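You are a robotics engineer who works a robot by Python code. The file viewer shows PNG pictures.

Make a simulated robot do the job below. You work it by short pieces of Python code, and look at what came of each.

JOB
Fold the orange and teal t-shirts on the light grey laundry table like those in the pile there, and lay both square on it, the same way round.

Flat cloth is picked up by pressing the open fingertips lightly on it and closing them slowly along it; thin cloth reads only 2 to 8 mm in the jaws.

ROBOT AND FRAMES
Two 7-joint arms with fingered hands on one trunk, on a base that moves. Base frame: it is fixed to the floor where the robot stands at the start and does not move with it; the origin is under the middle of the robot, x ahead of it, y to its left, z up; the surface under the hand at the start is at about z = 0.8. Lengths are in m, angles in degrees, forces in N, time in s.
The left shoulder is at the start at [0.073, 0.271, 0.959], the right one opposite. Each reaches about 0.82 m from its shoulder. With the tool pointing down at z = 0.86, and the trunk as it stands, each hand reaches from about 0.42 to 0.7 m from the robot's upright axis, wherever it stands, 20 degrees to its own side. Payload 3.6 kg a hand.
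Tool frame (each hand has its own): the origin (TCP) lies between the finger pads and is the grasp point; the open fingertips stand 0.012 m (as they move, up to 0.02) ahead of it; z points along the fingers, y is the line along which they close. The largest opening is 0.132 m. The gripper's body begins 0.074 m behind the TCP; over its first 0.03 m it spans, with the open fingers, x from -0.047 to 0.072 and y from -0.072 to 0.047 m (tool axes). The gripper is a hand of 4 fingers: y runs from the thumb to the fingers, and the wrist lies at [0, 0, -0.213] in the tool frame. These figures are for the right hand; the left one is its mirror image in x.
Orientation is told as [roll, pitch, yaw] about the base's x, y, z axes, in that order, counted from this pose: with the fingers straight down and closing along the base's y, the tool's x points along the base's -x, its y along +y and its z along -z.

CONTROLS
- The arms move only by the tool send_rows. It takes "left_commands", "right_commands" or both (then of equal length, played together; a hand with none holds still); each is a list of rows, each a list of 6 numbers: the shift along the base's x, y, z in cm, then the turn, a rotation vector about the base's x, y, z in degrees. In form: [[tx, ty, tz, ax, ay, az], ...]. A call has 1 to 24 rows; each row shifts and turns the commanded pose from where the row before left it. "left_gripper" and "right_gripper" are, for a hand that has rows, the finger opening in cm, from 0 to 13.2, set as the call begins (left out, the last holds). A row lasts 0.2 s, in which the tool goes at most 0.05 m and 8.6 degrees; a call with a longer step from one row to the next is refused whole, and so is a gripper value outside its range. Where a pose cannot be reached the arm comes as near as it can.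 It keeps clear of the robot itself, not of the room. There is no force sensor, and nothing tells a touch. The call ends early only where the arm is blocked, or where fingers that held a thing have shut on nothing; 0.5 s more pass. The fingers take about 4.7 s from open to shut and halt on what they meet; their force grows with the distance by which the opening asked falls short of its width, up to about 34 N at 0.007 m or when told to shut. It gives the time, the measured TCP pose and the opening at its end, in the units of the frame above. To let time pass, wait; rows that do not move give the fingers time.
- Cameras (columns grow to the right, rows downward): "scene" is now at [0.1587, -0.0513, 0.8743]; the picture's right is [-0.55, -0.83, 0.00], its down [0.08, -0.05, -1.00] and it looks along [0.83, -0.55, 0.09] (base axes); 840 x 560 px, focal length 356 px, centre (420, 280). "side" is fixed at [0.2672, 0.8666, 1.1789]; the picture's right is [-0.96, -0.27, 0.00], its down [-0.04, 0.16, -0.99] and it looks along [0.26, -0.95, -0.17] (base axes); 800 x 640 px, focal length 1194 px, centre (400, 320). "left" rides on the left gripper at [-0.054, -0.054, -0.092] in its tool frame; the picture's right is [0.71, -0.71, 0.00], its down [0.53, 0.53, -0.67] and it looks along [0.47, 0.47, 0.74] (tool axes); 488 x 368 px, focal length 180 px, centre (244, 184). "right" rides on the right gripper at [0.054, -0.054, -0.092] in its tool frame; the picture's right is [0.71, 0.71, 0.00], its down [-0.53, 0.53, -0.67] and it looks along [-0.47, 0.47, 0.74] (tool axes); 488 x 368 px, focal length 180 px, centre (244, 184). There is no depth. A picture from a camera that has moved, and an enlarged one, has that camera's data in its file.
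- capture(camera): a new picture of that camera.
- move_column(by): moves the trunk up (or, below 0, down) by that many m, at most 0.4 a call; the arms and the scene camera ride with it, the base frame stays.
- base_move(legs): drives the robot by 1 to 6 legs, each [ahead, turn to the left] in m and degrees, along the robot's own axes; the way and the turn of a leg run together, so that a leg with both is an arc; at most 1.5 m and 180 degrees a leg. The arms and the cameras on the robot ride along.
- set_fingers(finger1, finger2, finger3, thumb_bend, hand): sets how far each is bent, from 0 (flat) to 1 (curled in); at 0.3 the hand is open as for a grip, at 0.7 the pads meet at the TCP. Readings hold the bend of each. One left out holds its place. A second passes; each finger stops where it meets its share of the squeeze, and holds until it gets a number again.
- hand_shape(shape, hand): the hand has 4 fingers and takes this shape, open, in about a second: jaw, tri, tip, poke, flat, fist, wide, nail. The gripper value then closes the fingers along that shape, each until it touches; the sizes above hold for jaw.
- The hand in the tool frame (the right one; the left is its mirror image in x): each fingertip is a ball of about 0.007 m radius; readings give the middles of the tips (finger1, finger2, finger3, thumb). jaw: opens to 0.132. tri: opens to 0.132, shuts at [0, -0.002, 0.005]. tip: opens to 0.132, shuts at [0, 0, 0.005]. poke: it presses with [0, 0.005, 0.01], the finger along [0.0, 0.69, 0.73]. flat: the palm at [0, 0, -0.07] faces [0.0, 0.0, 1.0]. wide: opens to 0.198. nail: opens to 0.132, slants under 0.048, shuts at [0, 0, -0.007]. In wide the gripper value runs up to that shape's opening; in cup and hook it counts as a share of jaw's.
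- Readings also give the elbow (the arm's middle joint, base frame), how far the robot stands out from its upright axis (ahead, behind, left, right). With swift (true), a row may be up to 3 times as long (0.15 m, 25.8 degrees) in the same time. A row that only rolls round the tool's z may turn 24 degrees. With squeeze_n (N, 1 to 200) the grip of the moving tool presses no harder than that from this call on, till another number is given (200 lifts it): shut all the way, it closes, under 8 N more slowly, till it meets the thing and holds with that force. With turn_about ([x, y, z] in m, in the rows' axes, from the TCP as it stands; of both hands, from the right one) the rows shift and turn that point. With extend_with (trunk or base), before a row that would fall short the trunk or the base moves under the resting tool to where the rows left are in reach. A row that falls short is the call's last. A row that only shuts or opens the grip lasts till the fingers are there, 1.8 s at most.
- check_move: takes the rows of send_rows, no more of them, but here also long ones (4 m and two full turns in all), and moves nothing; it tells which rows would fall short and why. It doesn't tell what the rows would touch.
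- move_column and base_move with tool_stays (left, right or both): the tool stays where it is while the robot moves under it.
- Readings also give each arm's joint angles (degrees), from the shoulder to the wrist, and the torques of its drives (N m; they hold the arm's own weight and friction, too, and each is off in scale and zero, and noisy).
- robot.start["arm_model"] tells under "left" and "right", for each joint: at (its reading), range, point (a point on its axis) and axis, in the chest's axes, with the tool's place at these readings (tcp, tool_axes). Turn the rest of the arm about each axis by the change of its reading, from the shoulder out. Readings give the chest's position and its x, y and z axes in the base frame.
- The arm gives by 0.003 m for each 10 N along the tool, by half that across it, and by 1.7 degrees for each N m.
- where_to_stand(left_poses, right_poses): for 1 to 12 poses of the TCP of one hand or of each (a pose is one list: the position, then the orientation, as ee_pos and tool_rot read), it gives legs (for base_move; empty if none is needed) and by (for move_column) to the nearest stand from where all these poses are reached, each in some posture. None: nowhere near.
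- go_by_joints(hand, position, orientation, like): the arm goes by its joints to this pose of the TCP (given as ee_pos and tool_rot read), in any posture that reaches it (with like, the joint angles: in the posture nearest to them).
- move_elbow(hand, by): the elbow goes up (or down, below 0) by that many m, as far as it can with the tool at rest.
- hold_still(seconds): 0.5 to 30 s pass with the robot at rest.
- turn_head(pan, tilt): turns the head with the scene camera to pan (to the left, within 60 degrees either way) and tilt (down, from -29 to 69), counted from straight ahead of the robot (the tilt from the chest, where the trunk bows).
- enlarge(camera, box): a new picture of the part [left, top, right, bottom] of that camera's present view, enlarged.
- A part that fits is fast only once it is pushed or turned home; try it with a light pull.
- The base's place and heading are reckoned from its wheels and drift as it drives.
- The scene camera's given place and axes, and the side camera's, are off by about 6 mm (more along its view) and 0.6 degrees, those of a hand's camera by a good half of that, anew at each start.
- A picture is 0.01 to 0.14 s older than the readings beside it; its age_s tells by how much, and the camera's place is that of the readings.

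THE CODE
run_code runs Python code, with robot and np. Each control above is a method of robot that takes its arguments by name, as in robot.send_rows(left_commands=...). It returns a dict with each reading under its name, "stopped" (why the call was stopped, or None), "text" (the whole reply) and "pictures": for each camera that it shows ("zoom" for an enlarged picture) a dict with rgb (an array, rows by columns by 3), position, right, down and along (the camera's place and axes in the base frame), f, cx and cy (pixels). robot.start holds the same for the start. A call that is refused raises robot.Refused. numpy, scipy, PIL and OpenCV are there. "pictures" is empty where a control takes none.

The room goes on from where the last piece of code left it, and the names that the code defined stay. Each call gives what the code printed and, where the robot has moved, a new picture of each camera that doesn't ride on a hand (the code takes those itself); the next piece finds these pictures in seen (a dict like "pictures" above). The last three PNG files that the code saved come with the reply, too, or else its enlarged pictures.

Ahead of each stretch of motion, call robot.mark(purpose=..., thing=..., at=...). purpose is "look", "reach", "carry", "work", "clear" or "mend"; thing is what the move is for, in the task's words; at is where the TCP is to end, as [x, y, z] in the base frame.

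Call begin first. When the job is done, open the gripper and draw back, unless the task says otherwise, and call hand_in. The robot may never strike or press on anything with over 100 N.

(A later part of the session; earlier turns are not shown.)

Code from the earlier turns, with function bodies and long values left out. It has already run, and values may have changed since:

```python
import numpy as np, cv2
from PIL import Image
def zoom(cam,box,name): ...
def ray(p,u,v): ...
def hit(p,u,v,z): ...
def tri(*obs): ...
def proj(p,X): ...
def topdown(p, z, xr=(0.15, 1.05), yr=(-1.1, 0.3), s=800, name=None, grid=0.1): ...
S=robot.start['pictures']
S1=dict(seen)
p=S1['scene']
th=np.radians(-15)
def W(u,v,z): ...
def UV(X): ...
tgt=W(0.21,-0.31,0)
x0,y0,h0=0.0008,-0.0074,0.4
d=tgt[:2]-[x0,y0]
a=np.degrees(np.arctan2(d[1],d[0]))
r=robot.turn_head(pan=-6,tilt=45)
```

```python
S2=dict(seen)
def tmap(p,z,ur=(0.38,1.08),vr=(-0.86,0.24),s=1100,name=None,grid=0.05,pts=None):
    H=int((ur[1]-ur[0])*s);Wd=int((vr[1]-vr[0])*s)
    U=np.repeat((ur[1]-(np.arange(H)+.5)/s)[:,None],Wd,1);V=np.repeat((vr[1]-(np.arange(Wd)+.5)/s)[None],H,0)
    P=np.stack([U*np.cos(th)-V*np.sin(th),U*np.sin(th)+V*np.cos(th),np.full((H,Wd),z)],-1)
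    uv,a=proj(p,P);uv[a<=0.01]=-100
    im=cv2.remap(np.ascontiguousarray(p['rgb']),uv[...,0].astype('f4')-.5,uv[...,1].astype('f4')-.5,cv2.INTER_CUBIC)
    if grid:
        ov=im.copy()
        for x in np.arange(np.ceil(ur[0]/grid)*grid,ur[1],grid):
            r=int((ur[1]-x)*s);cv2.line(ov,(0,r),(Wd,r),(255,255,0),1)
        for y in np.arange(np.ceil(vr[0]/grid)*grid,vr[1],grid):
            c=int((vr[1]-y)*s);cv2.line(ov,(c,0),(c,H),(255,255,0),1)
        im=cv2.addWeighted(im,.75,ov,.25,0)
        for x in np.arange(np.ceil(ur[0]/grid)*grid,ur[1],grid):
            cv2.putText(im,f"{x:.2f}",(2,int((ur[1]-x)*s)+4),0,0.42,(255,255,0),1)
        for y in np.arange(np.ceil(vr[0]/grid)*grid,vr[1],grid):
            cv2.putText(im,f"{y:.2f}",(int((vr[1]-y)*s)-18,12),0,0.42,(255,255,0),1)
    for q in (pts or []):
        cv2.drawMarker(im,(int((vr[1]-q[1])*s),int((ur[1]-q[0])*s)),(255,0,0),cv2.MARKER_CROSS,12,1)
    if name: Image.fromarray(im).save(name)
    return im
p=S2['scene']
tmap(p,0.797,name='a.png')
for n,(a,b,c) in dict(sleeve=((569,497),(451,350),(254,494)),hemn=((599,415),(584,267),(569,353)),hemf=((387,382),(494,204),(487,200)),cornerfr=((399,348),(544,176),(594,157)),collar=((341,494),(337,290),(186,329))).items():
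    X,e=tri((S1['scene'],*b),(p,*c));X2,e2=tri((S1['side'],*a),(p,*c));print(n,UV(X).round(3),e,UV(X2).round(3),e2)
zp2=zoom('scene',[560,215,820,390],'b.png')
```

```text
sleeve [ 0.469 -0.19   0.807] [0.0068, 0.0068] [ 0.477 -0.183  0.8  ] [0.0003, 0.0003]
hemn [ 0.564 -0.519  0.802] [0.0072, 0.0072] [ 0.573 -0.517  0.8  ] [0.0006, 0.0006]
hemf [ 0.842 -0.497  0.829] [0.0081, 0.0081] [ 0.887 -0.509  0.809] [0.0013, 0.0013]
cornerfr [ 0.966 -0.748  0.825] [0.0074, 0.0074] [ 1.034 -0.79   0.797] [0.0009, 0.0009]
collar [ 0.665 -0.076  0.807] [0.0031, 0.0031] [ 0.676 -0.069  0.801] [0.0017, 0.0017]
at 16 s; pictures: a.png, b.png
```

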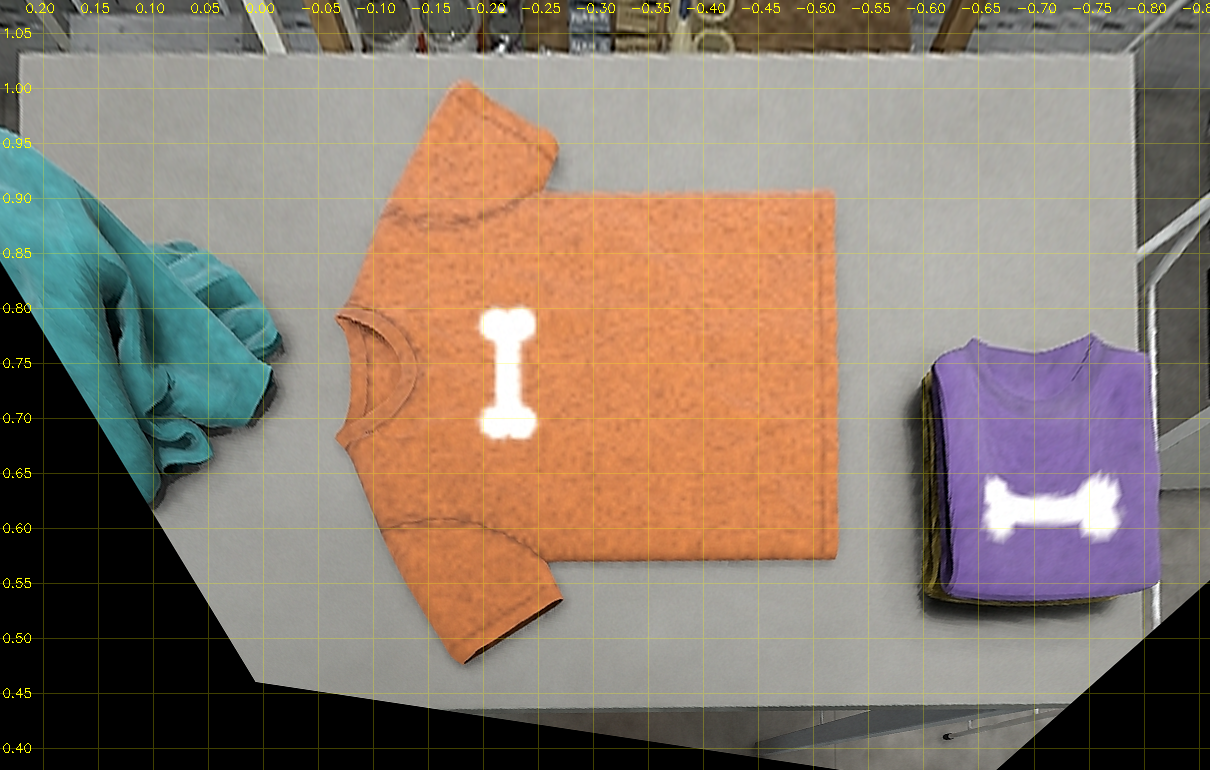

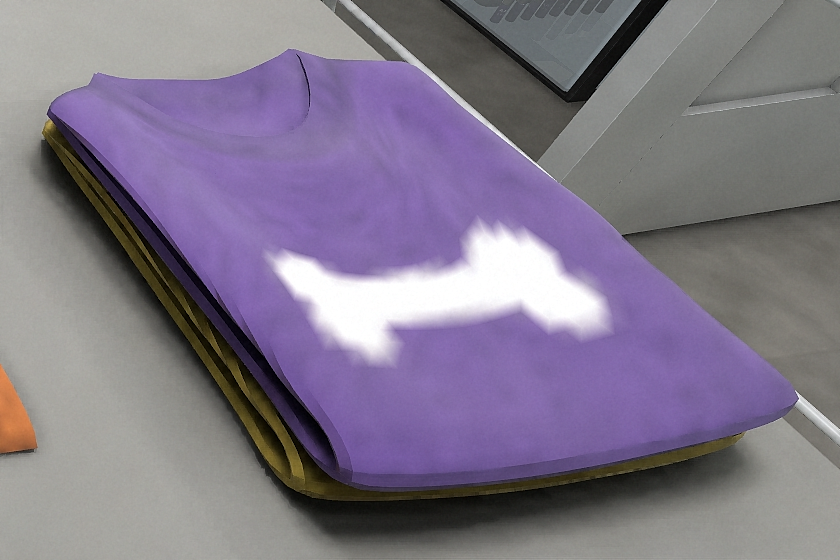

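```python
from scipy.spatial.transform import Rotation as Rot, Slerp
from scipy.optimize import least_squares
R0=np.diag([-1.,1,-1])
def Rx(a): return Rot.from_euler('x',a,degrees=True).as_matrix()
def Ry(a): return Rot.from_euler('y',a,degrees=True).as_matrix()
def Rz(a): return Rot.from_euler('z',a,degrees=True).as_matrix()
def rpy2R(r): return Rz(r[2])@Ry(r[1])@Rx(r[0])@R0
def R2rpy(R): return Rot.from_matrix(R@R0.T).as_euler('xyz',degrees=True)
def ORI(psi,fwd=0,left=0):
    # psi: yaw in table frame; fwd: fingers lean to +u; left: fingers lean to +v
    return Rz(np.degrees(th))@Ry(-fwd)@Rx(left)@Rz(psi)@R0
ST=r
def pose(h,s=None):
    s=s or ST; return np.array(s[h+'_ee_pos'],float),rpy2R(s[h+'_tool_rot'])
AM=robot.start['arm_model']
def fk(h,q):
    m=AM[h];R=np.eye(3);t=np.zeros(3);pts=[]
    for i in range(7):
        a=np.array(m['axis'][i]);a=a/np.linalg.norm(a);p=np.array(m['point'][i]);pts.append(R@p+t)
        Ri=Rot.from_rotvec(a*np.radians(q[i]-m['at'][i])).as_matrix()
        t=t+R@(p-Ri@p);R=R@Ri
    return R@np.array(m['tcp'])+t,R@np.array(m['tool_axes']).T,pts
def chest(s=None):
    s=s or ST; return np.array(s['chest position']),np.array(s['chest axes']).T
for h in ['left','right']:
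    cp,cR=chest();P,R,pts=fk(h,ST[h+'_joint angles']);print(h,(cp+cR@P).round(4),R2rpy(cR@R).round(1),ST[h+'_ee_pos'],UV(cp+cR@pts[1]).round(3))
def ik(h,P,R,q0,ch=None):
    cp,cR=ch or chest();Pl=cR.T@(P-cp);Rl=cR.T@R;rg=np.array(AM[h]['range'],float);q0=np.clip(q0,rg[:,0]+1.1,rg[:,1]-1.1)
    def f(q):
        p,Rr,_=fk(h,q);return np.r_[(p-Pl)*100,Rot.from_matrix(Rr@Rl.T).as_rotvec()*20,(q-q0)*0.0005]
    s=least_squares(f,q0,bounds=(rg[:,0]+1,rg[:,1]-1));return s.x,np.linalg.norm(s.fun[:3])/100,np.degrees(np.linalg.norm(s.fun[3:6])/20)
def rowsto(h,P,R,s=None):
    p0,r0=pose(h,s);return list((P-p0)*100)+list(Rot.from_matrix(R@r0.T).as_rotvec(degrees=True))
for psi in (-90,90):
  for u in (0.78,0.823):
    c=robot.check_move(left_commands=[rowsto('left',W(u,-0.10,0.81),ORI(psi))],right_commands=[rowsto('right',W(u,-0.50,0.81),ORI(psi))]);print(psi,u,c['text'])
```

```text
left [ 0.4367 -0.5024  1.4268] [  0.5  -0.1 -17.1] [0.438, -0.5024, 1.4251] [ 0.255 -0.026  1.31 ]
right [ 0.3461 -0.7879  1.4269] [  0.3  -0.2 -17.9] [0.3474, -0.7881, 1.4255] [ 0.231 -0.57   1.311]
-90 0.78 right hand would fall short: row 1 (row 1: the arm is stretched; short by 0.009 m and 1.0 degrees; the last pose is in reach with the trunk moved by -0.15 m; with extend_with the robot looks for a place from which the rows are in reach)
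left fingertips at the last pose, as now bent (base frame): [[0.708, -0.369, 0.807], [0.797, -0.317, 0.807], [0.746, -0.228, 0.807], [0.656, -0.279, 0.807]]
right fingertips at the last pose, as now bent (base frame): [[0.642, -0.615, 0.806], [0.692, -0.703, 0.806], [0.604, -0.754, 0.806], [0.552, -0.666, 0.806]]
-90 0.823 left hand would fall short: row 1 (row 1: the arm is stretched; short by 0.037 m and 4.0 degrees; the last pose is in reach with the trunk moved by -0.2 m; with extend_with the robot looks for a place from which the rows are in reach)
right hand would fall short: row 1 (row 1: the arm is stretched; short by 0.059 m and 7.0 degrees; the last pose is in reach with the trunk moved by -0.15 m; with extend_with the robot looks for a place from which the rows are in reach)
left fingertips at the last pose, as now bent (base frame): [[0.75, -0.38, 0.807], [0.839, -0.328, 0.807], [0.787, -0.239, 0.807], [0.698, -0.29, 0.807]]
right fingertips at the last pose, as now bent (base frame): [[0.683, -0.626, 0.806], [0.734, -0.714, 0.806], [0.646, -0.765, 0.806], [0.594, -0.677, 0.806]]
90 0.78 right hand would fall short: row 1 (row 1: the arm is stretched; short by 0.009 m and 1.0 degrees; the last pose is in reach with the trunk moved by -0.15 m; with extend_with the robot looks for a place from which the rows are in reach)
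left fingertips at the last pose, as now bent (base frame): [[0.746, -0.228, 0.807], [0.656, -0.279, 0.807], [0.708, -0.369, 0.807], [0.797, -0.317, 0.806]]
right fingertips at the last pose, as now bent (base frame): [[0.604, -0.754, 0.806], [0.553, -0.666, 0.806], [0.642, -0.615, 0.806], [0.693, -0.703, 0.806]]
90 0.823 left hand would fall short: row 1 (row 1: the arm is stretched; short by 0.037 m and 5.0 degrees; the last pose is in reach with the trunk moved by -0.2 m; with extend_with the robot looks for a place from which the rows are in reach)
right hand would fall short: row 1 (row 1: the arm is stretched; short by 0.06 m and 8.0 degrees; the last pose is in reach with the trunk moved by -0.15 m; with extend_with the robot looks for a place from which the rows are in reach)
left fingertips at the last pose, as now bent (base frame): [[0.787, -0.239, 0.807], [0.698, -0.29, 0.807], [0.75, -0.38, 0.807], [0.839, -0.328, 0.806]]
right fingertips at the last pose, as now bent (base frame): [[0.646, -0.765, 0.806], [0.595, -0.677, 0.806], [0.683, -0.626, 0.806], [0.735, -0.715, 0.806]]
at 16 s; pictures: scene, side
```

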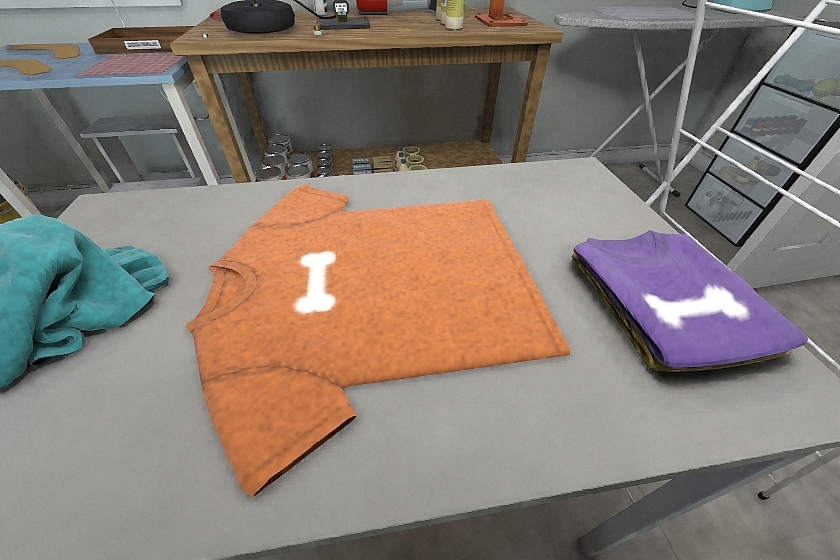

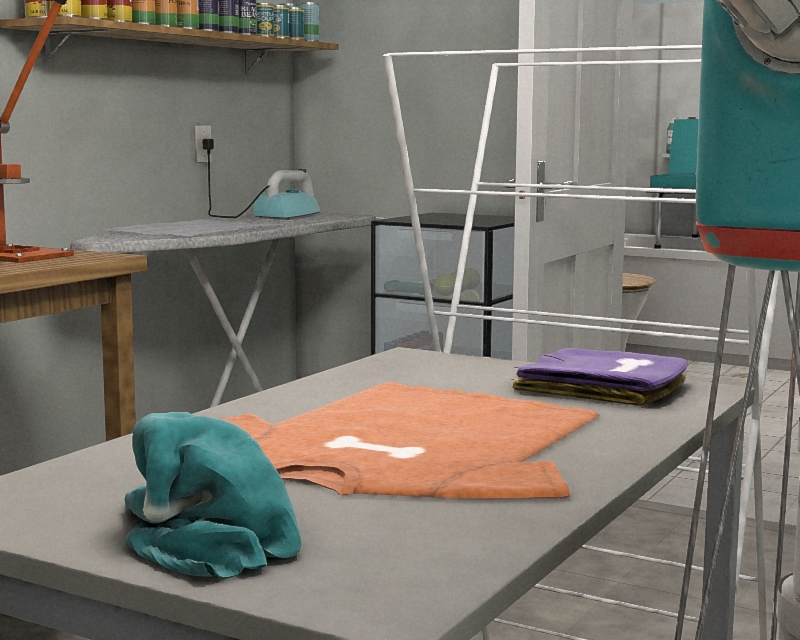

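```python
def hitv(p,u,v,vv):
    o,d=ray(p,u,v);o2=UV(o);d2=UV(d);return o2+d2*(vv-o2[1])/d2[1]
sd=seen['side']
for px in [(731,265),(712,400),(680,640),(697,225),(704,258)]:
    print(px,[hitv(sd,*px,vv).round(3) for vv in (-0.16,-0.3,-0.43)])
def chk(wl=None,wr=None,verbose=True):
    kw={}
    for h,w in (('left',wl),('right',wr)):
        if w is None: continue
        p0,r0=pose(h);rows=[]
        for P,R in w:
            rows.append(list((P-p0)*100)+list(Rot.from_matrix(R@r0.T).as_rotvec(degrees=True)));p0,r0=P,R
        kw[h+'_commands']=rows
    t=robot.check_move(**kw)['text']
    t='\n'.join(l for l in t.split('\n') if 'fingertips' not in l)
    if verbose: print(t)
    return t
for du in (0.06,0.075):
    def path(v): return [(W(0.80-du,v,0.95),ORI(90)),(W(0.823-du,v,0.81),ORI(90)),(W(0.83-du,v,1.0),ORI(90,15)),(W(0.93-du,v,1.19),ORI(90,35)),(W(0.75-du,v,1.0),ORI(90,35)),(W(0.58-du,v,0.825),ORI(90,30)),(W(0.56-du,v,0.9),ORI(90,20))]
    chk(path(-0.10),path(-0.50))
```

```text
(731, 265) [array([ 0.317, -0.16 ,  1.049]), array([ 0.355, -0.3  ,  1.032]), array([ 0.389, -0.43 ,  1.016])]
(712, 400) [array([ 0.329, -0.16 ,  0.924]), array([ 0.368, -0.3  ,  0.89 ]), array([ 0.404, -0.43 ,  0.859])]
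(680, 640) [array([ 0.35 , -0.16 ,  0.685]), array([ 0.391, -0.3  ,  0.62 ]), array([ 0.43, -0.43,  0.56])]
(697, 225) [array([ 0.35 , -0.16 ,  1.083]), array([ 0.391, -0.3  ,  1.071]), array([ 0.43 , -0.43 ,  1.059])]
(704, 258) [array([ 0.342, -0.16 ,  1.054]), array([ 0.383, -0.3  ,  1.038]), array([ 0.42 , -0.43 ,  1.022])]
every row is in reach
left hand would fall short: row 6 (row 6: joint 3, 5 at its end (1 is at the shoulder); short by 0.013 m and 1.0 degrees; another posture of the arm reaches the last pose; with extend_with the robot looks for a place from which the rows are in reach)
at 16 s; pictures: scene, side
```

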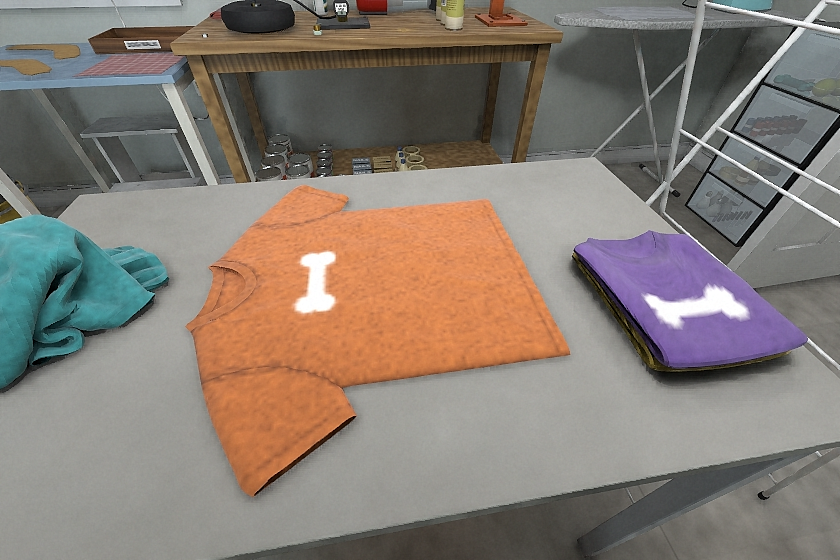

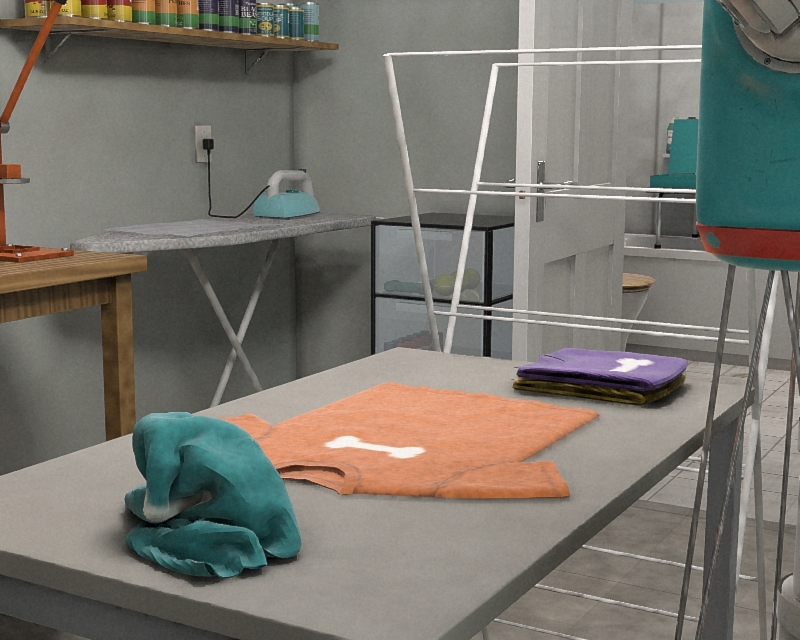

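```python
from scipy.interpolate import CubicSpline, PchipInterpolator
CMD={}
def sync(r,hs=('left','right')):
    global ST
    ST=r
    for h in hs: CMD[h]=pose(h)
def brief(r=None):
    r=r or ST
    print('t',r['t'],'stopped',r['stopped'],'chest',UV(r['chest position']).round(3))
    for h in ('left','right'):
        e=(np.array(r[h+'_ee_pos'])-CMD[h][0])*1000
        print(' ',h,UV(r[h+'_ee_pos']).round(4),'err mm',UV(e).round(1),'rpy',r[h+'_tool_rot'],'w',r[h+'_gripper_width'],'q',r[h+'_joint angles'],'tau',r[h+'_joint torques'])
def sample(h,wps,n,ease=True,knots=None):
    Ps=[CMD[h][0]]+[w[0] for w in wps];Rs=[CMD[h][1]]+[w[1] for w in wps]
    if knots is None:
        d=[max(np.linalg.norm(Ps[i+1]-Ps[i])/0.05,np.degrees(Rot.from_matrix(Rs[i+1]@Rs[i].T).magnitude())/8.6,1e-3) for i in range(len(wps))]
        k=np.r_[0,np.cumsum(d)]/np.sum(d)
    else: k=np.r_[0,knots]/knots[-1]
    s=np.arange(1,n+1)/n
    if ease: s=0.45*s+0.55*(3*s**2-2*s**3)
    s=np.clip(s,0,1);k[-1]=1
    P=PchipInterpolator(k,np.array(Ps))(s);R=Slerp(k,Rot.from_matrix(np.array(Rs)))(s).as_matrix()
    return list(zip(P,R))
def torows(h,seq):
    p0,r0=CMD[h];rows=[]
    for P,R in seq:
        rows.append([float(x) for x in np.r_[(P-p0)*100,Rot.from_matrix(R@r0.T).as_rotvec(degrees=True)]]);p0,r0=P,R
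    return rows
def plan(L=None,R=None,n=None,vmax=0.04,wmax=8.0,ease=True,knots=None):
    w={h:x for h,x in (('left',L),('right',R)) if x is not None}
    for m in ([n] if n else range(2,200)):
        seq={h:sample(h,w[h],m,ease,knots) for h in w};rows={h:np.array(torows(h,seq[h])) for h in w}
        if n or all(np.linalg.norm(x[:,:3],axis=1).max()<=vmax*100 and np.linalg.norm(x[:,3:],axis=1).max()<=wmax for x in rows.values()): return seq
def check(seq):
    n=len(next(iter(seq.values())));idx=sorted(set(np.linspace(0,n-1,min(n,24)).round().astype(int)))
    t=robot.check_move(**{h+'_commands':torows(h,[s[i] for i in idx]) for h,s in seq.items()})['text']
    return '\n'.join(l for l in t.split('\n') if 'fingertips' not in l)
def play(seq,gl=None,gr=None,quiet=False,**kw):
    global ST
    n=len(next(iter(seq.values())));parts=int(np.ceil(n/24));b=np.linspace(0,n,parts+1).round().astype(int)
    for i in range(parts):
        a={h+'_commands':torows(h,s[b[i]:b[i+1]]) for h,s in seq.items()}
        if i==0:
            if gl is not None: a['left_gripper']=gl
            if gr is not None: a['right_gripper']=gr
        r=robot.send_rows(**a,**kw);ST=r
        for h,s in seq.items(): CMD[h]=s[b[i+1]-1]
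        if r['stopped']:
            print('STOPPED',r['text']);brief();sync(r);return r
    if not quiet: brief()
    return r
def go(L=None,R=None,gl=None,gr=None,n=None,vmax=0.04,wmax=8.0,ease=True,knots=None,force=False,quiet=False,**kw):
    seq=plan(L,R,n,vmax,wmax,ease,knots);t=check(seq)
    if 'every row is in reach' not in t and not force:
        print('NOT MOVED:',t);raise RuntimeError('reach')
    return play(seq,gl,gr,quiet,**kw)
def cap(c,name=None,scale=2):
    p=robot.capture(camera=c)['pictures'][c]
    if name: Image.fromarray(p['rgb']).resize((p['rgb'].shape[1]*scale,p['rgb'].shape[0]*scale),Image.LANCZOS).save(name)
    return p
robot.mark(purpose="reach",thing="orange t-shirt",at=W(0.826,-0.498,0.81).tolist())
r=robot.base_move(legs=[[0.03,2.6]]);print(r['stopped'],r['robot x, y, heading'])
r=robot.move_column(by=-0.11);print(r['stopped'],r['chest axes'])
r=robot.hand_shape(shape='tip',hand='left');r=robot.hand_shape(shape='tip',hand='right');sync(r);print(r['text'])
def path(v): return [(W(0.80,v,0.95),ORI(90)),(W(0.826,v,0.81),ORI(90)),(W(0.83,v,1.0),ORI(90,15)),(W(0.90,v,1.19),ORI(90,35)),(W(0.75,v,1.0),ORI(90,35)),(W(0.55,v+0.03,0.825),ORI(90,25)),(W(0.54,v+0.03,0.9),ORI(90,20))]
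chk(path(-0.115),path(-0.498))
```

```text
None [0.1544, -0.3488, -14.8]
None [[0.966, -0.2574, -0.0233], [0.2575, 0.9663, -0.0001], [0.0225, -0.0059, 0.9997]]
t: 21.2
left_ee_pos: [0.4726, -0.4963, 1.3156]
left_tool_rot: [0.5, -0.1, -14.6]
left_gripper_width: 0.1317
left_shape: tip
left_bend: [0.06, 0.3, 0.06, 0.3]
left_fingertips: [[-0.0961, 0.0011, -0.0102], [0.0004, 0.0731, 0.0052], [0.0964, 0.0003, -0.0099], [-0.0006, -0.0727, 0.005]]
left_joint angles: [132.5, 16.9, -63.2, 53.6, -59.1, 115.2, -12.4]
left_joint torques: [11.62, 6.76, 2.68, -2.12, -0.03, -0.07, 0.02]
left_elbow: [0.4559, -0.242, 1.3959]
right_ee_pos: [0.3942, -0.7859, 1.3154]
right_tool_rot: [0.3, -0.2, -15.4]
right_gripper_width: 0.132
right_shape: tip
right_bend: [0.07, 0.3, 0.07, 0.23]
right_fingertips: [[0.0936, 0.0006, -0.0085], [0.0, 0.0721, 0.0049], [-0.0945, 0.0, -0.008], [0.0002, -0.0731, 0.0053]]
right_joint angles: [142.6, 84.5, -100.7, 92.0, 129.7, -115.2, -50.4]
right_joint torques: [7.75, -4.92, 4.56, -2.4, 0.04, -0.06, -0.01]
right_elbow: [0.153, -0.869, 1.3891]
trunk travel left (down, up): [-0.443, 0.232]
robot x, y, heading: [0.1543, -0.3488, -14.8]
stands out: [0.46, 0.26, 0.35, 0.58]
chest position: [0.1574, -0.3497, 1.1661]
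chest axes: [[0.966, -0.2576, -0.0236], [0.2577, 0.9662, 0.0001], [0.0228, -0.0061, 0.9997]]
head pan, tilt: [-6.1, 44.9]
left hand would fall short: row 7 (row 7: joint 3, 4 at its end (1 is at the shoulder); short by 0.049 m and 2.0 degrees; the last pose is in reach with the trunk moved by 0.05 m; with extend_with the robot looks for a place from which the rows are in reach)
right hand would fall short: row 7 (row 7: joint 3, 4 at its end (1 is at the shoulder); short by 0.015 m and 1.0 degrees; the last pose is in reach with the trunk moved by 0.05 m; with extend_with the robot looks for a place from which the rows are in reach)
at 21 s; pictures: scene, side
```

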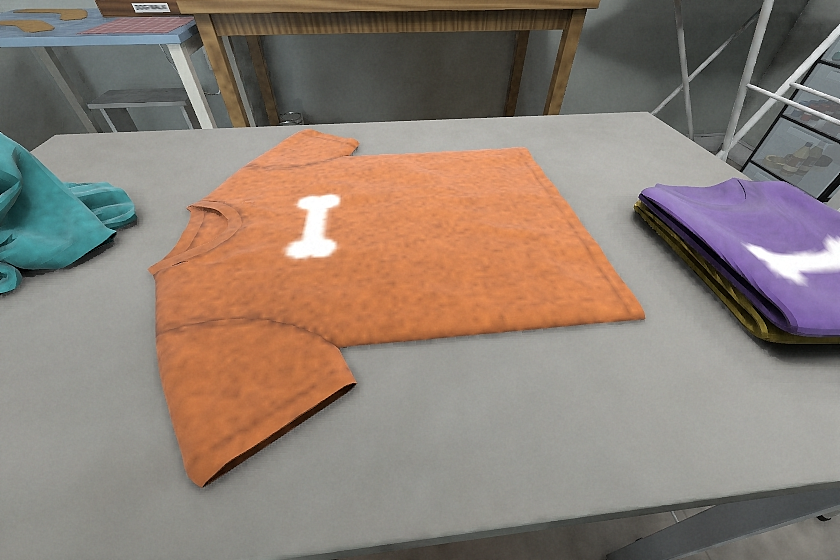

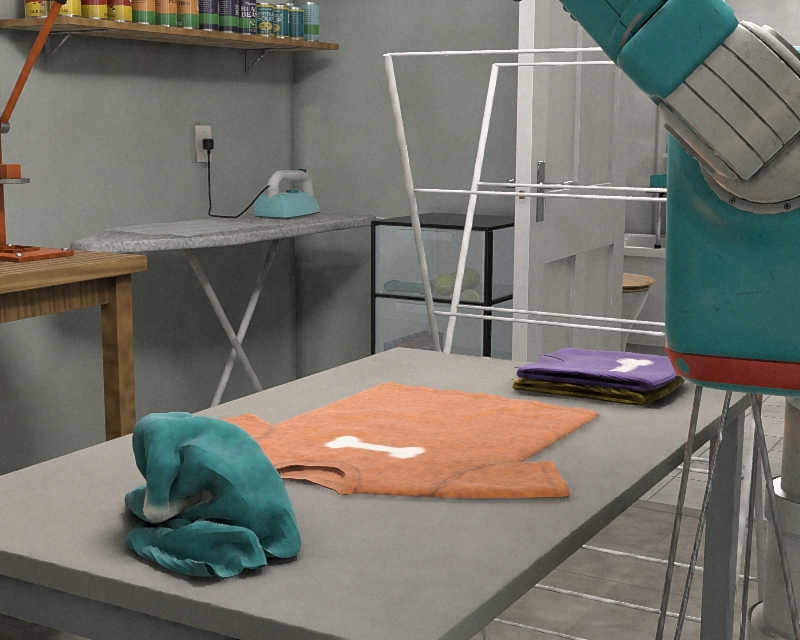

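```python
S3=dict(seen);tmap(S3['scene'],0.799,name='m0.png')
robot.mark(purpose="reach",thing="orange t-shirt",at=W(0.826,-0.498,0.81).tolist())
go(L=[(W(0.76,-0.16,1.08),ORI(55)),(W(0.824,-0.115,0.875),ORI(90))],R=[(W(0.74,-0.54,1.08),ORI(55)),(W(0.824,-0.498,0.875),ORI(90))],gl=5,gr=5)
print(ST['left_fingertips'],ST['right_fingertips'])
hl=cap('left','l.png');hr=cap('right','r.png')
```

```text
t 25.9 stopped None chest [ 0.243 -0.297  1.165]
  left [ 0.8233 -0.1139  0.8765] err mm [-0.7  1.1  1.5] rpy [0.0, 0.0, 75.1] w 0.0503 q [90.1, 31.9, -101.5, 56.6, -70.7, 68.5, 38.1] tau [17.46, 4.59, 3.06, -1.86, -0.04, 0.03, -0.01]
  right [ 0.8236 -0.4974  0.8761] err mm [-0.4  0.6  1.1] rpy [0.2, 0.0, 74.9] w 0.05 q [88.8, 34.4, -99.8, 57.7, 107.6, -69.2, -142.9] tau [16.32, 4.58, 4.89, -1.46, 0.06, -0.08, -0.04]
[[-0.0965, 0.0006, -0.01], [0.0004, 0.0314, 0.0048], [0.0973, 0.0002, -0.01], [-0.0004, -0.0316, 0.0045]] [[0.0964, 0.0004, -0.0091], [0.0002, 0.0316, 0.0047], [-0.0941, 0.0003, -0.007], [0.0003, -0.0322, 0.0049]]
at 26 s; pictures: scene, side, m0.png, l.png, r.png
```

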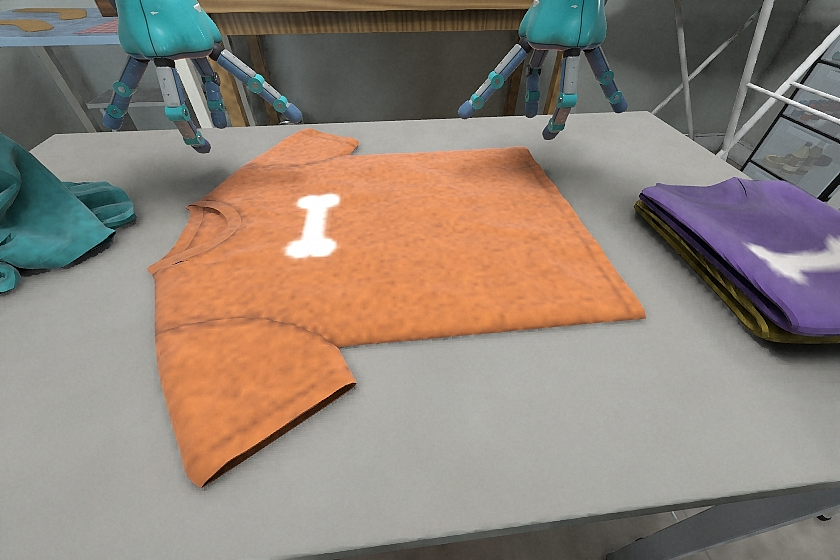

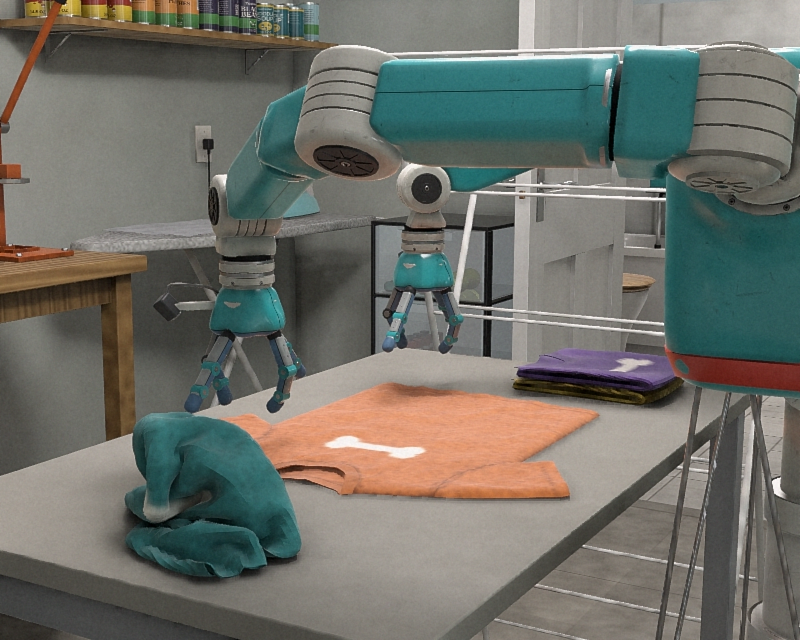

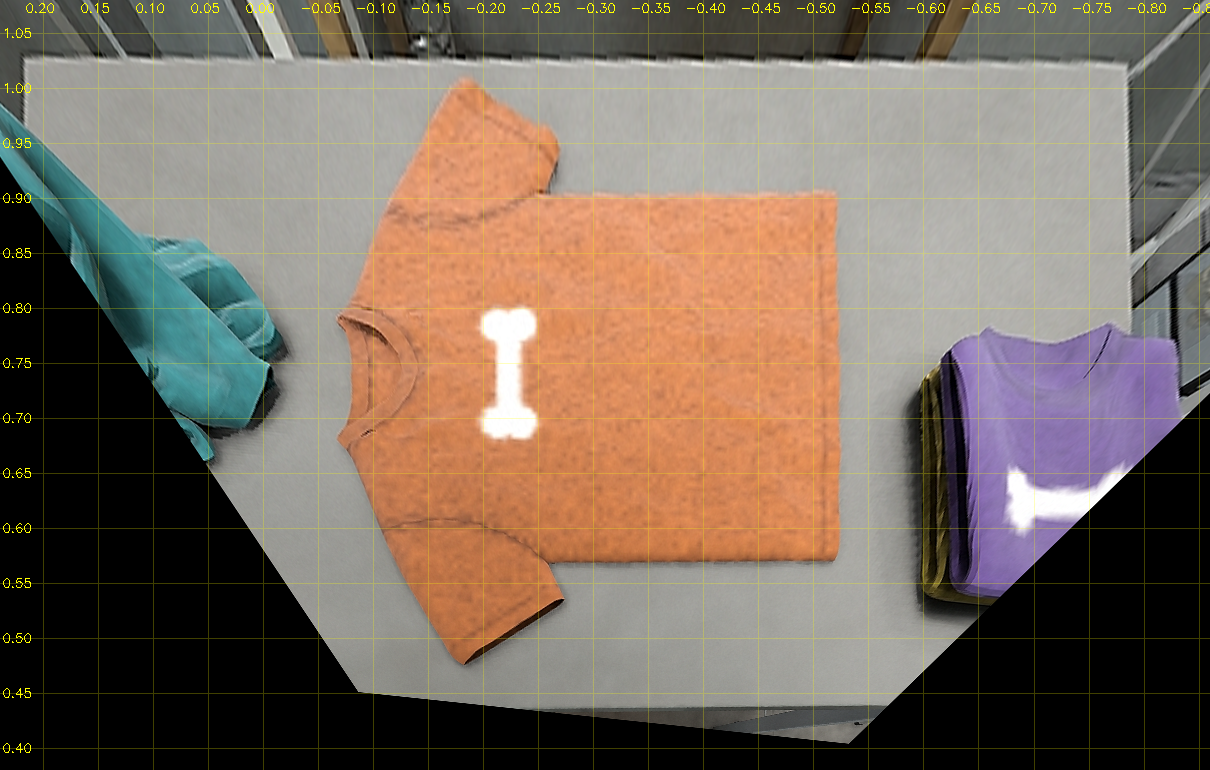

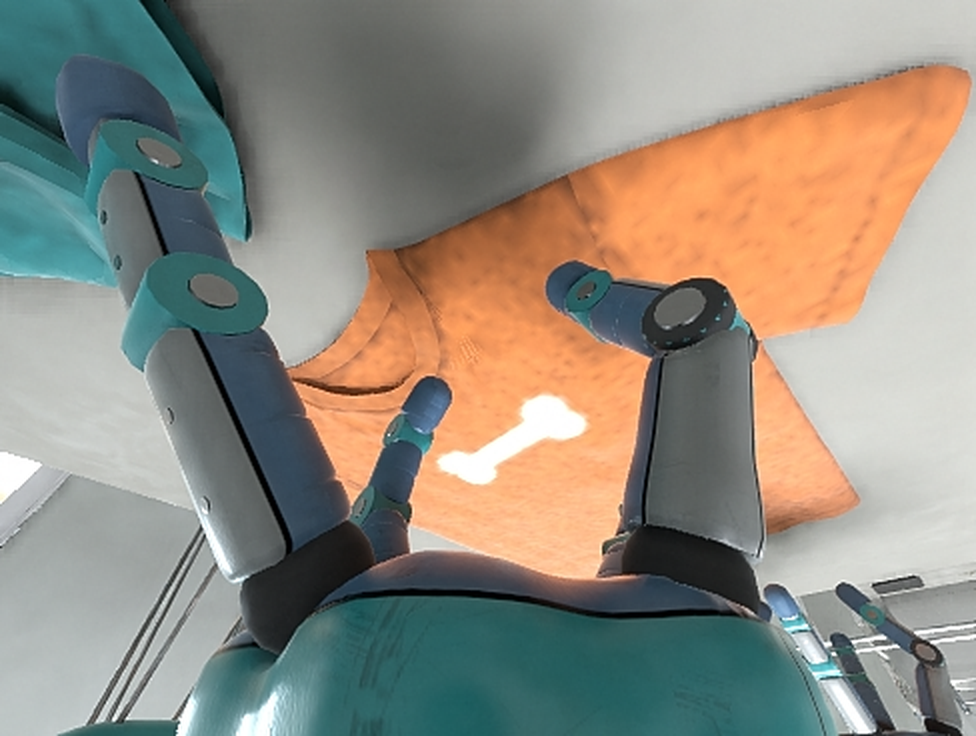

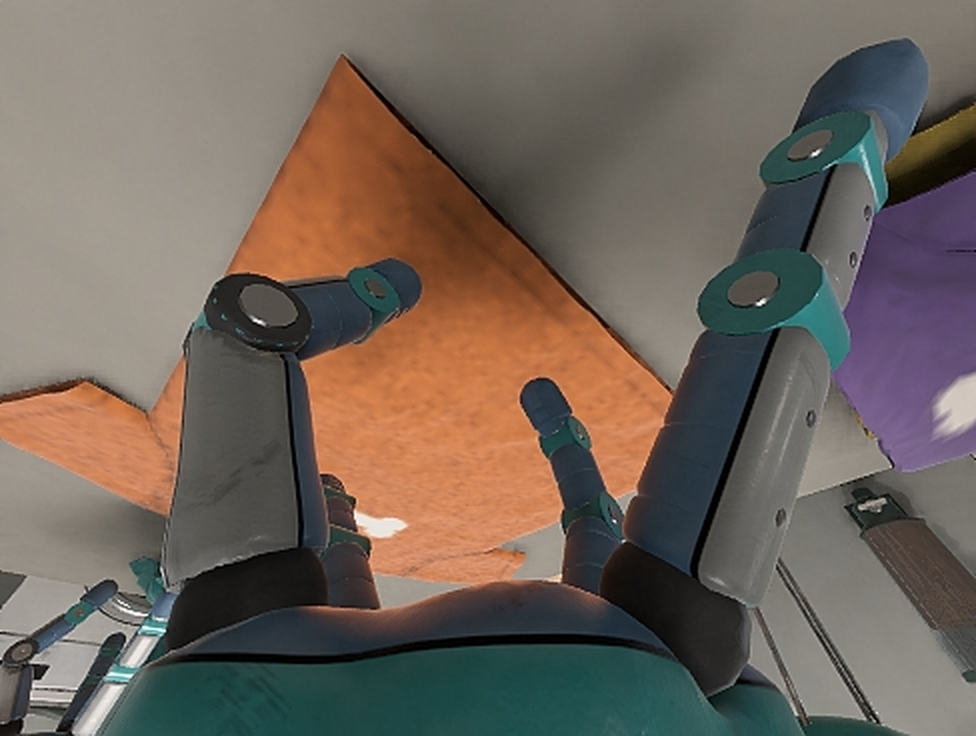

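```python
p=seen['scene']
for n,obs in dict(hemfar=[(hr,171.5,27.5),(p,527,148.5)],collar=[(hl,183.5,125),(p,188,207)],armpit=[(hl,379.5,170),(hr,75,206)],armpit2=[(hl,379.5,170),(p,353,156)],hemfar2=[(hr,171.5,27.5),(hl,429.5,250)],sleeve=[(hl,482,34),(p,310,129)]).items():
    X,e=tri(*obs);print(n,UV(X).round(4),e)
a=tmap(hl,0.80,ur=(0.68,1.04),vr=(-0.32,0.06),s=1600,grid=0.05,pts=[(0.826,-0.115)]);b=tmap(hr,0.80,ur=(0.68,1.04),vr=(-0.68,-0.30),s=1600,grid=0.05,pts=[(0.826,-0.498)])
Image.fromarray(np.hstack([a,b])).save('a.png')
def tips(h,s=None):
    s=s or ST;P,R=pose(h,s);return [P+R@np.array(t) for t in s[h+'_fingertips']]
for h in ('left','right'):
    for t in tips(h): print(h,UV(t).round(3),proj(p,t)[0].round(1),proj(seen['side'],t)[0].round(1))
```

```text
hemfar [ 0.9085 -0.5183  0.7973] [0.0062, 0.0062]
collar [ 0.7838 -0.0707  0.8018] [0.0005, 0.0005]
armpit [ 0.9032 -0.2585  0.8045] [0.0058, 0.0058]
armpit2 [ 0.8977 -0.2613  0.8009] [0.0003, 0.0003]
hemfar2 [ 0.9038 -0.5149  0.8061] [0.0062, 0.0062]
sleeve [ 0.9956 -0.1876  0.8002] [0.0031, 0.0031]
left [ 0.823 -0.017  0.886] [112.3 122.8] [194.6 406.3]
left [ 0.792 -0.114  0.872] [202.6 144.5] [275.1 404.7]
left [ 0.823 -0.211  0.886] [296.1 115.4] [302.6 372.1]
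left [ 0.855 -0.113  0.872] [218.9 121.2] [228.8 397.8]
right [ 0.823 -0.594  0.885] [621.5 103.9] [456.1 324.9]
right [ 0.792 -0.498  0.872] [550.4 129.3] [443.1 347.3]
right [ 0.823 -0.403  0.883] [465.  111.8] [387.5 348. ]
right [ 0.856 -0.498  0.871] [532.3 109.3] [402.7 343.1]
at 26 s; pictures: a.png
```

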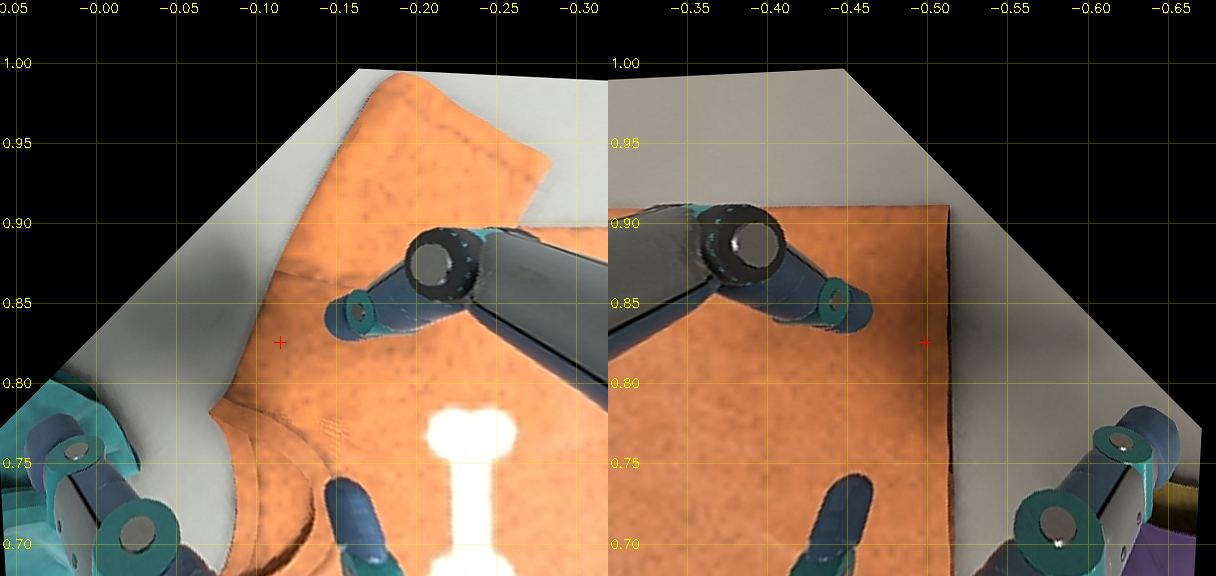

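```python
PL=(0.823,-0.117);PR=(0.827,-0.497)
go(L=[(W(*PL,0.8125),ORI(90))],R=[(W(*PR,0.8125),ORI(90))],vmax=0.015)
print(ST['left_fingertips'],ST['right_fingertips'])
a=robot.enlarge(camera='scene',box=[150,130,290,223])['pictures']['zoom']['rgb'];b=robot.enlarge(camera='scene',box=[470,120,610,213])['pictures']['zoom']['rgb']
Image.fromarray(np.hstack([a,b])).save('a.png')
zoom('side',[350,350,480,440],'b.png');
```

```text
t 27.5 stopped None chest [ 0.243 -0.297  1.165]
  left [ 0.8218 -0.1168  0.8149] err mm [-1.2  0.2  2.4] rpy [0.0, 0.1, 75.0] w 0.0505 q [84.1, 26.9, -102.3, 50.0, -72.4, 64.3, 36.0] tau [16.14, 4.41, 2.37, -1.83, -0.13, 0.02, 0.04]
  right [ 0.8264 -0.4967  0.8143] err mm [-0.6  0.3  1.8] rpy [0.2, 0.0, 74.9] w 0.05 q [82.1, 28.7, -99.0, 48.9, 105.0, -66.0, -146.3] tau [16.36, 4.1, 4.22, -1.23, 0.01, 0.0, 0.01]
[[-0.0965, 0.0006, -0.01], [0.0004, 0.0314, 0.0048], [0.0973, 0.0002, -0.01], [-0.0004, -0.0316, 0.0045]] [[0.0964, 0.0004, -0.0091], [0.0002, 0.0316, 0.0047], [-0.0941, 0.0003, -0.007], [0.0003, -0.0322, 0.0049]]
at 28 s; pictures: scene, side, a.png, b.png
```

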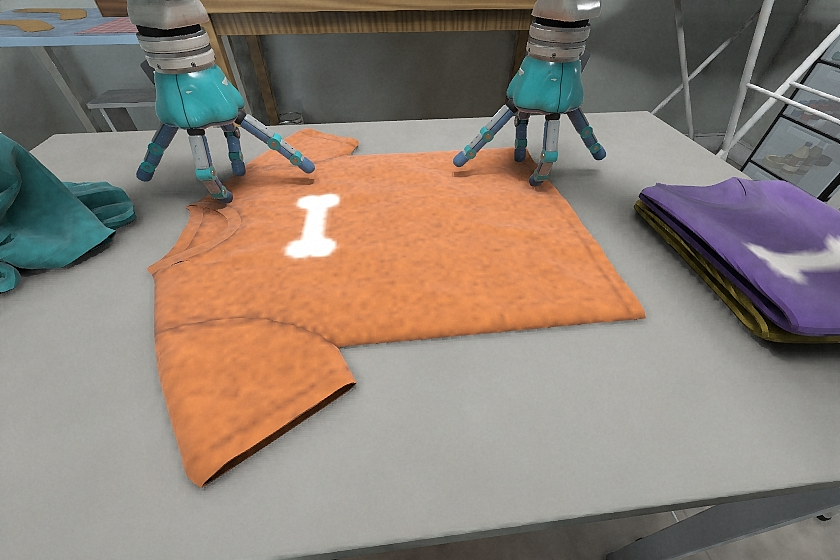

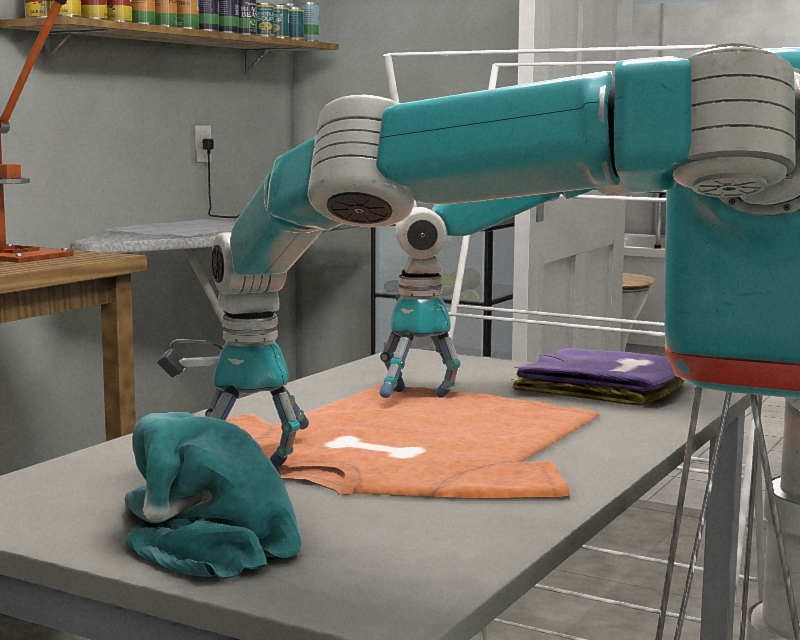

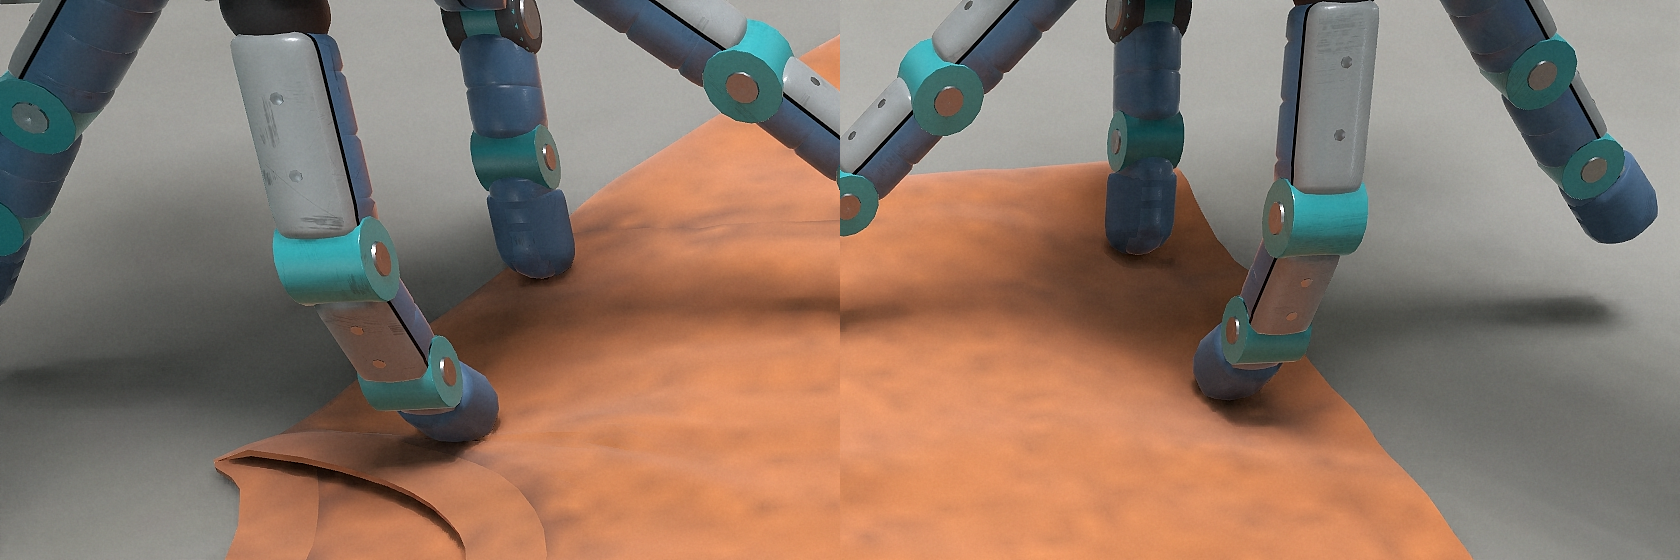

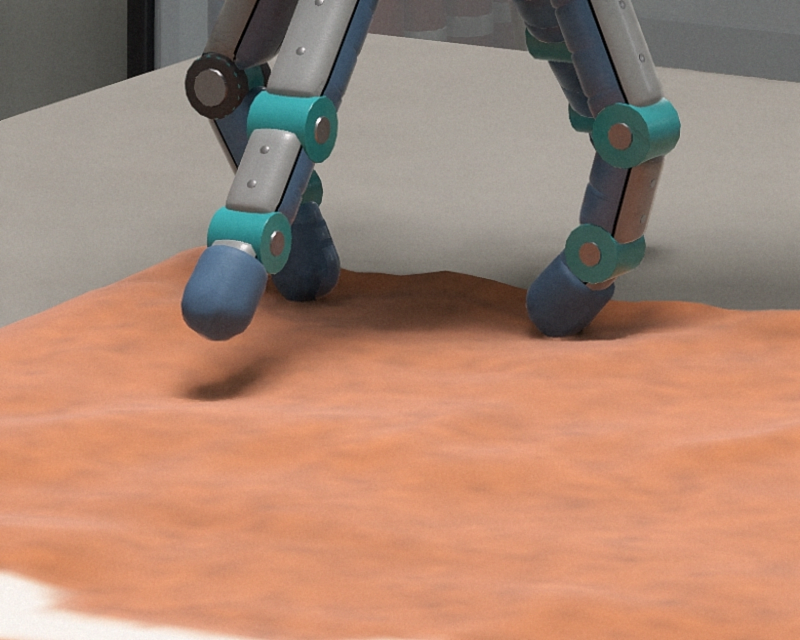

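```python
go(L=[(W(*PL,0.809),ORI(90))],R=[(W(*PR,0.809),ORI(90))],n=2)
print(ST['left_fingertips'],ST['right_fingertips'])
a=robot.enlarge(camera='scene',box=[150,130,290,223])['pictures']['zoom']['rgb'];b=robot.enlarge(camera='scene',box=[470,120,610,213])['pictures']['zoom']['rgb']
Image.fromarray(np.hstack([a,b])).save('a.png')
```

```text
t 28.3 stopped None chest [ 0.242 -0.297  1.165]
  left [ 0.8221 -0.1169  0.8145] err mm [-0.9  0.1  5.5] rpy [-0.1, 0.1, 75.1] w 0.0508 q [83.9, 26.7, -102.2, 49.4, -72.4, 64.3, 35.7] tau [13.5, 3.39, 1.28, -1.61, -0.1, -0.13, -0.02]
  right [ 0.8263 -0.497   0.8123] err mm [-0.7  0.   3.3] rpy [0.1, 0.1, 74.9] w 0.0504 q [81.8, 28.3, -98.9, 48.1, 104.9, -66.0, -146.6] tau [14.06, 3.71, 3.37, -0.53, 0.13, 0.12, 0.01]
[[-0.0965, 0.0006, -0.01], [0.0004, 0.0314, 0.0048], [0.0973, 0.0002, -0.01], [-0.0004, -0.0316, 0.0045]] [[0.0964, 0.0004, -0.0091], [-0.0002, 0.032, 0.0054], [-0.0941, 0.0003, -0.007], [0.0003, -0.0322, 0.0049]]
at 28 s; pictures: scene, side, a.png
```

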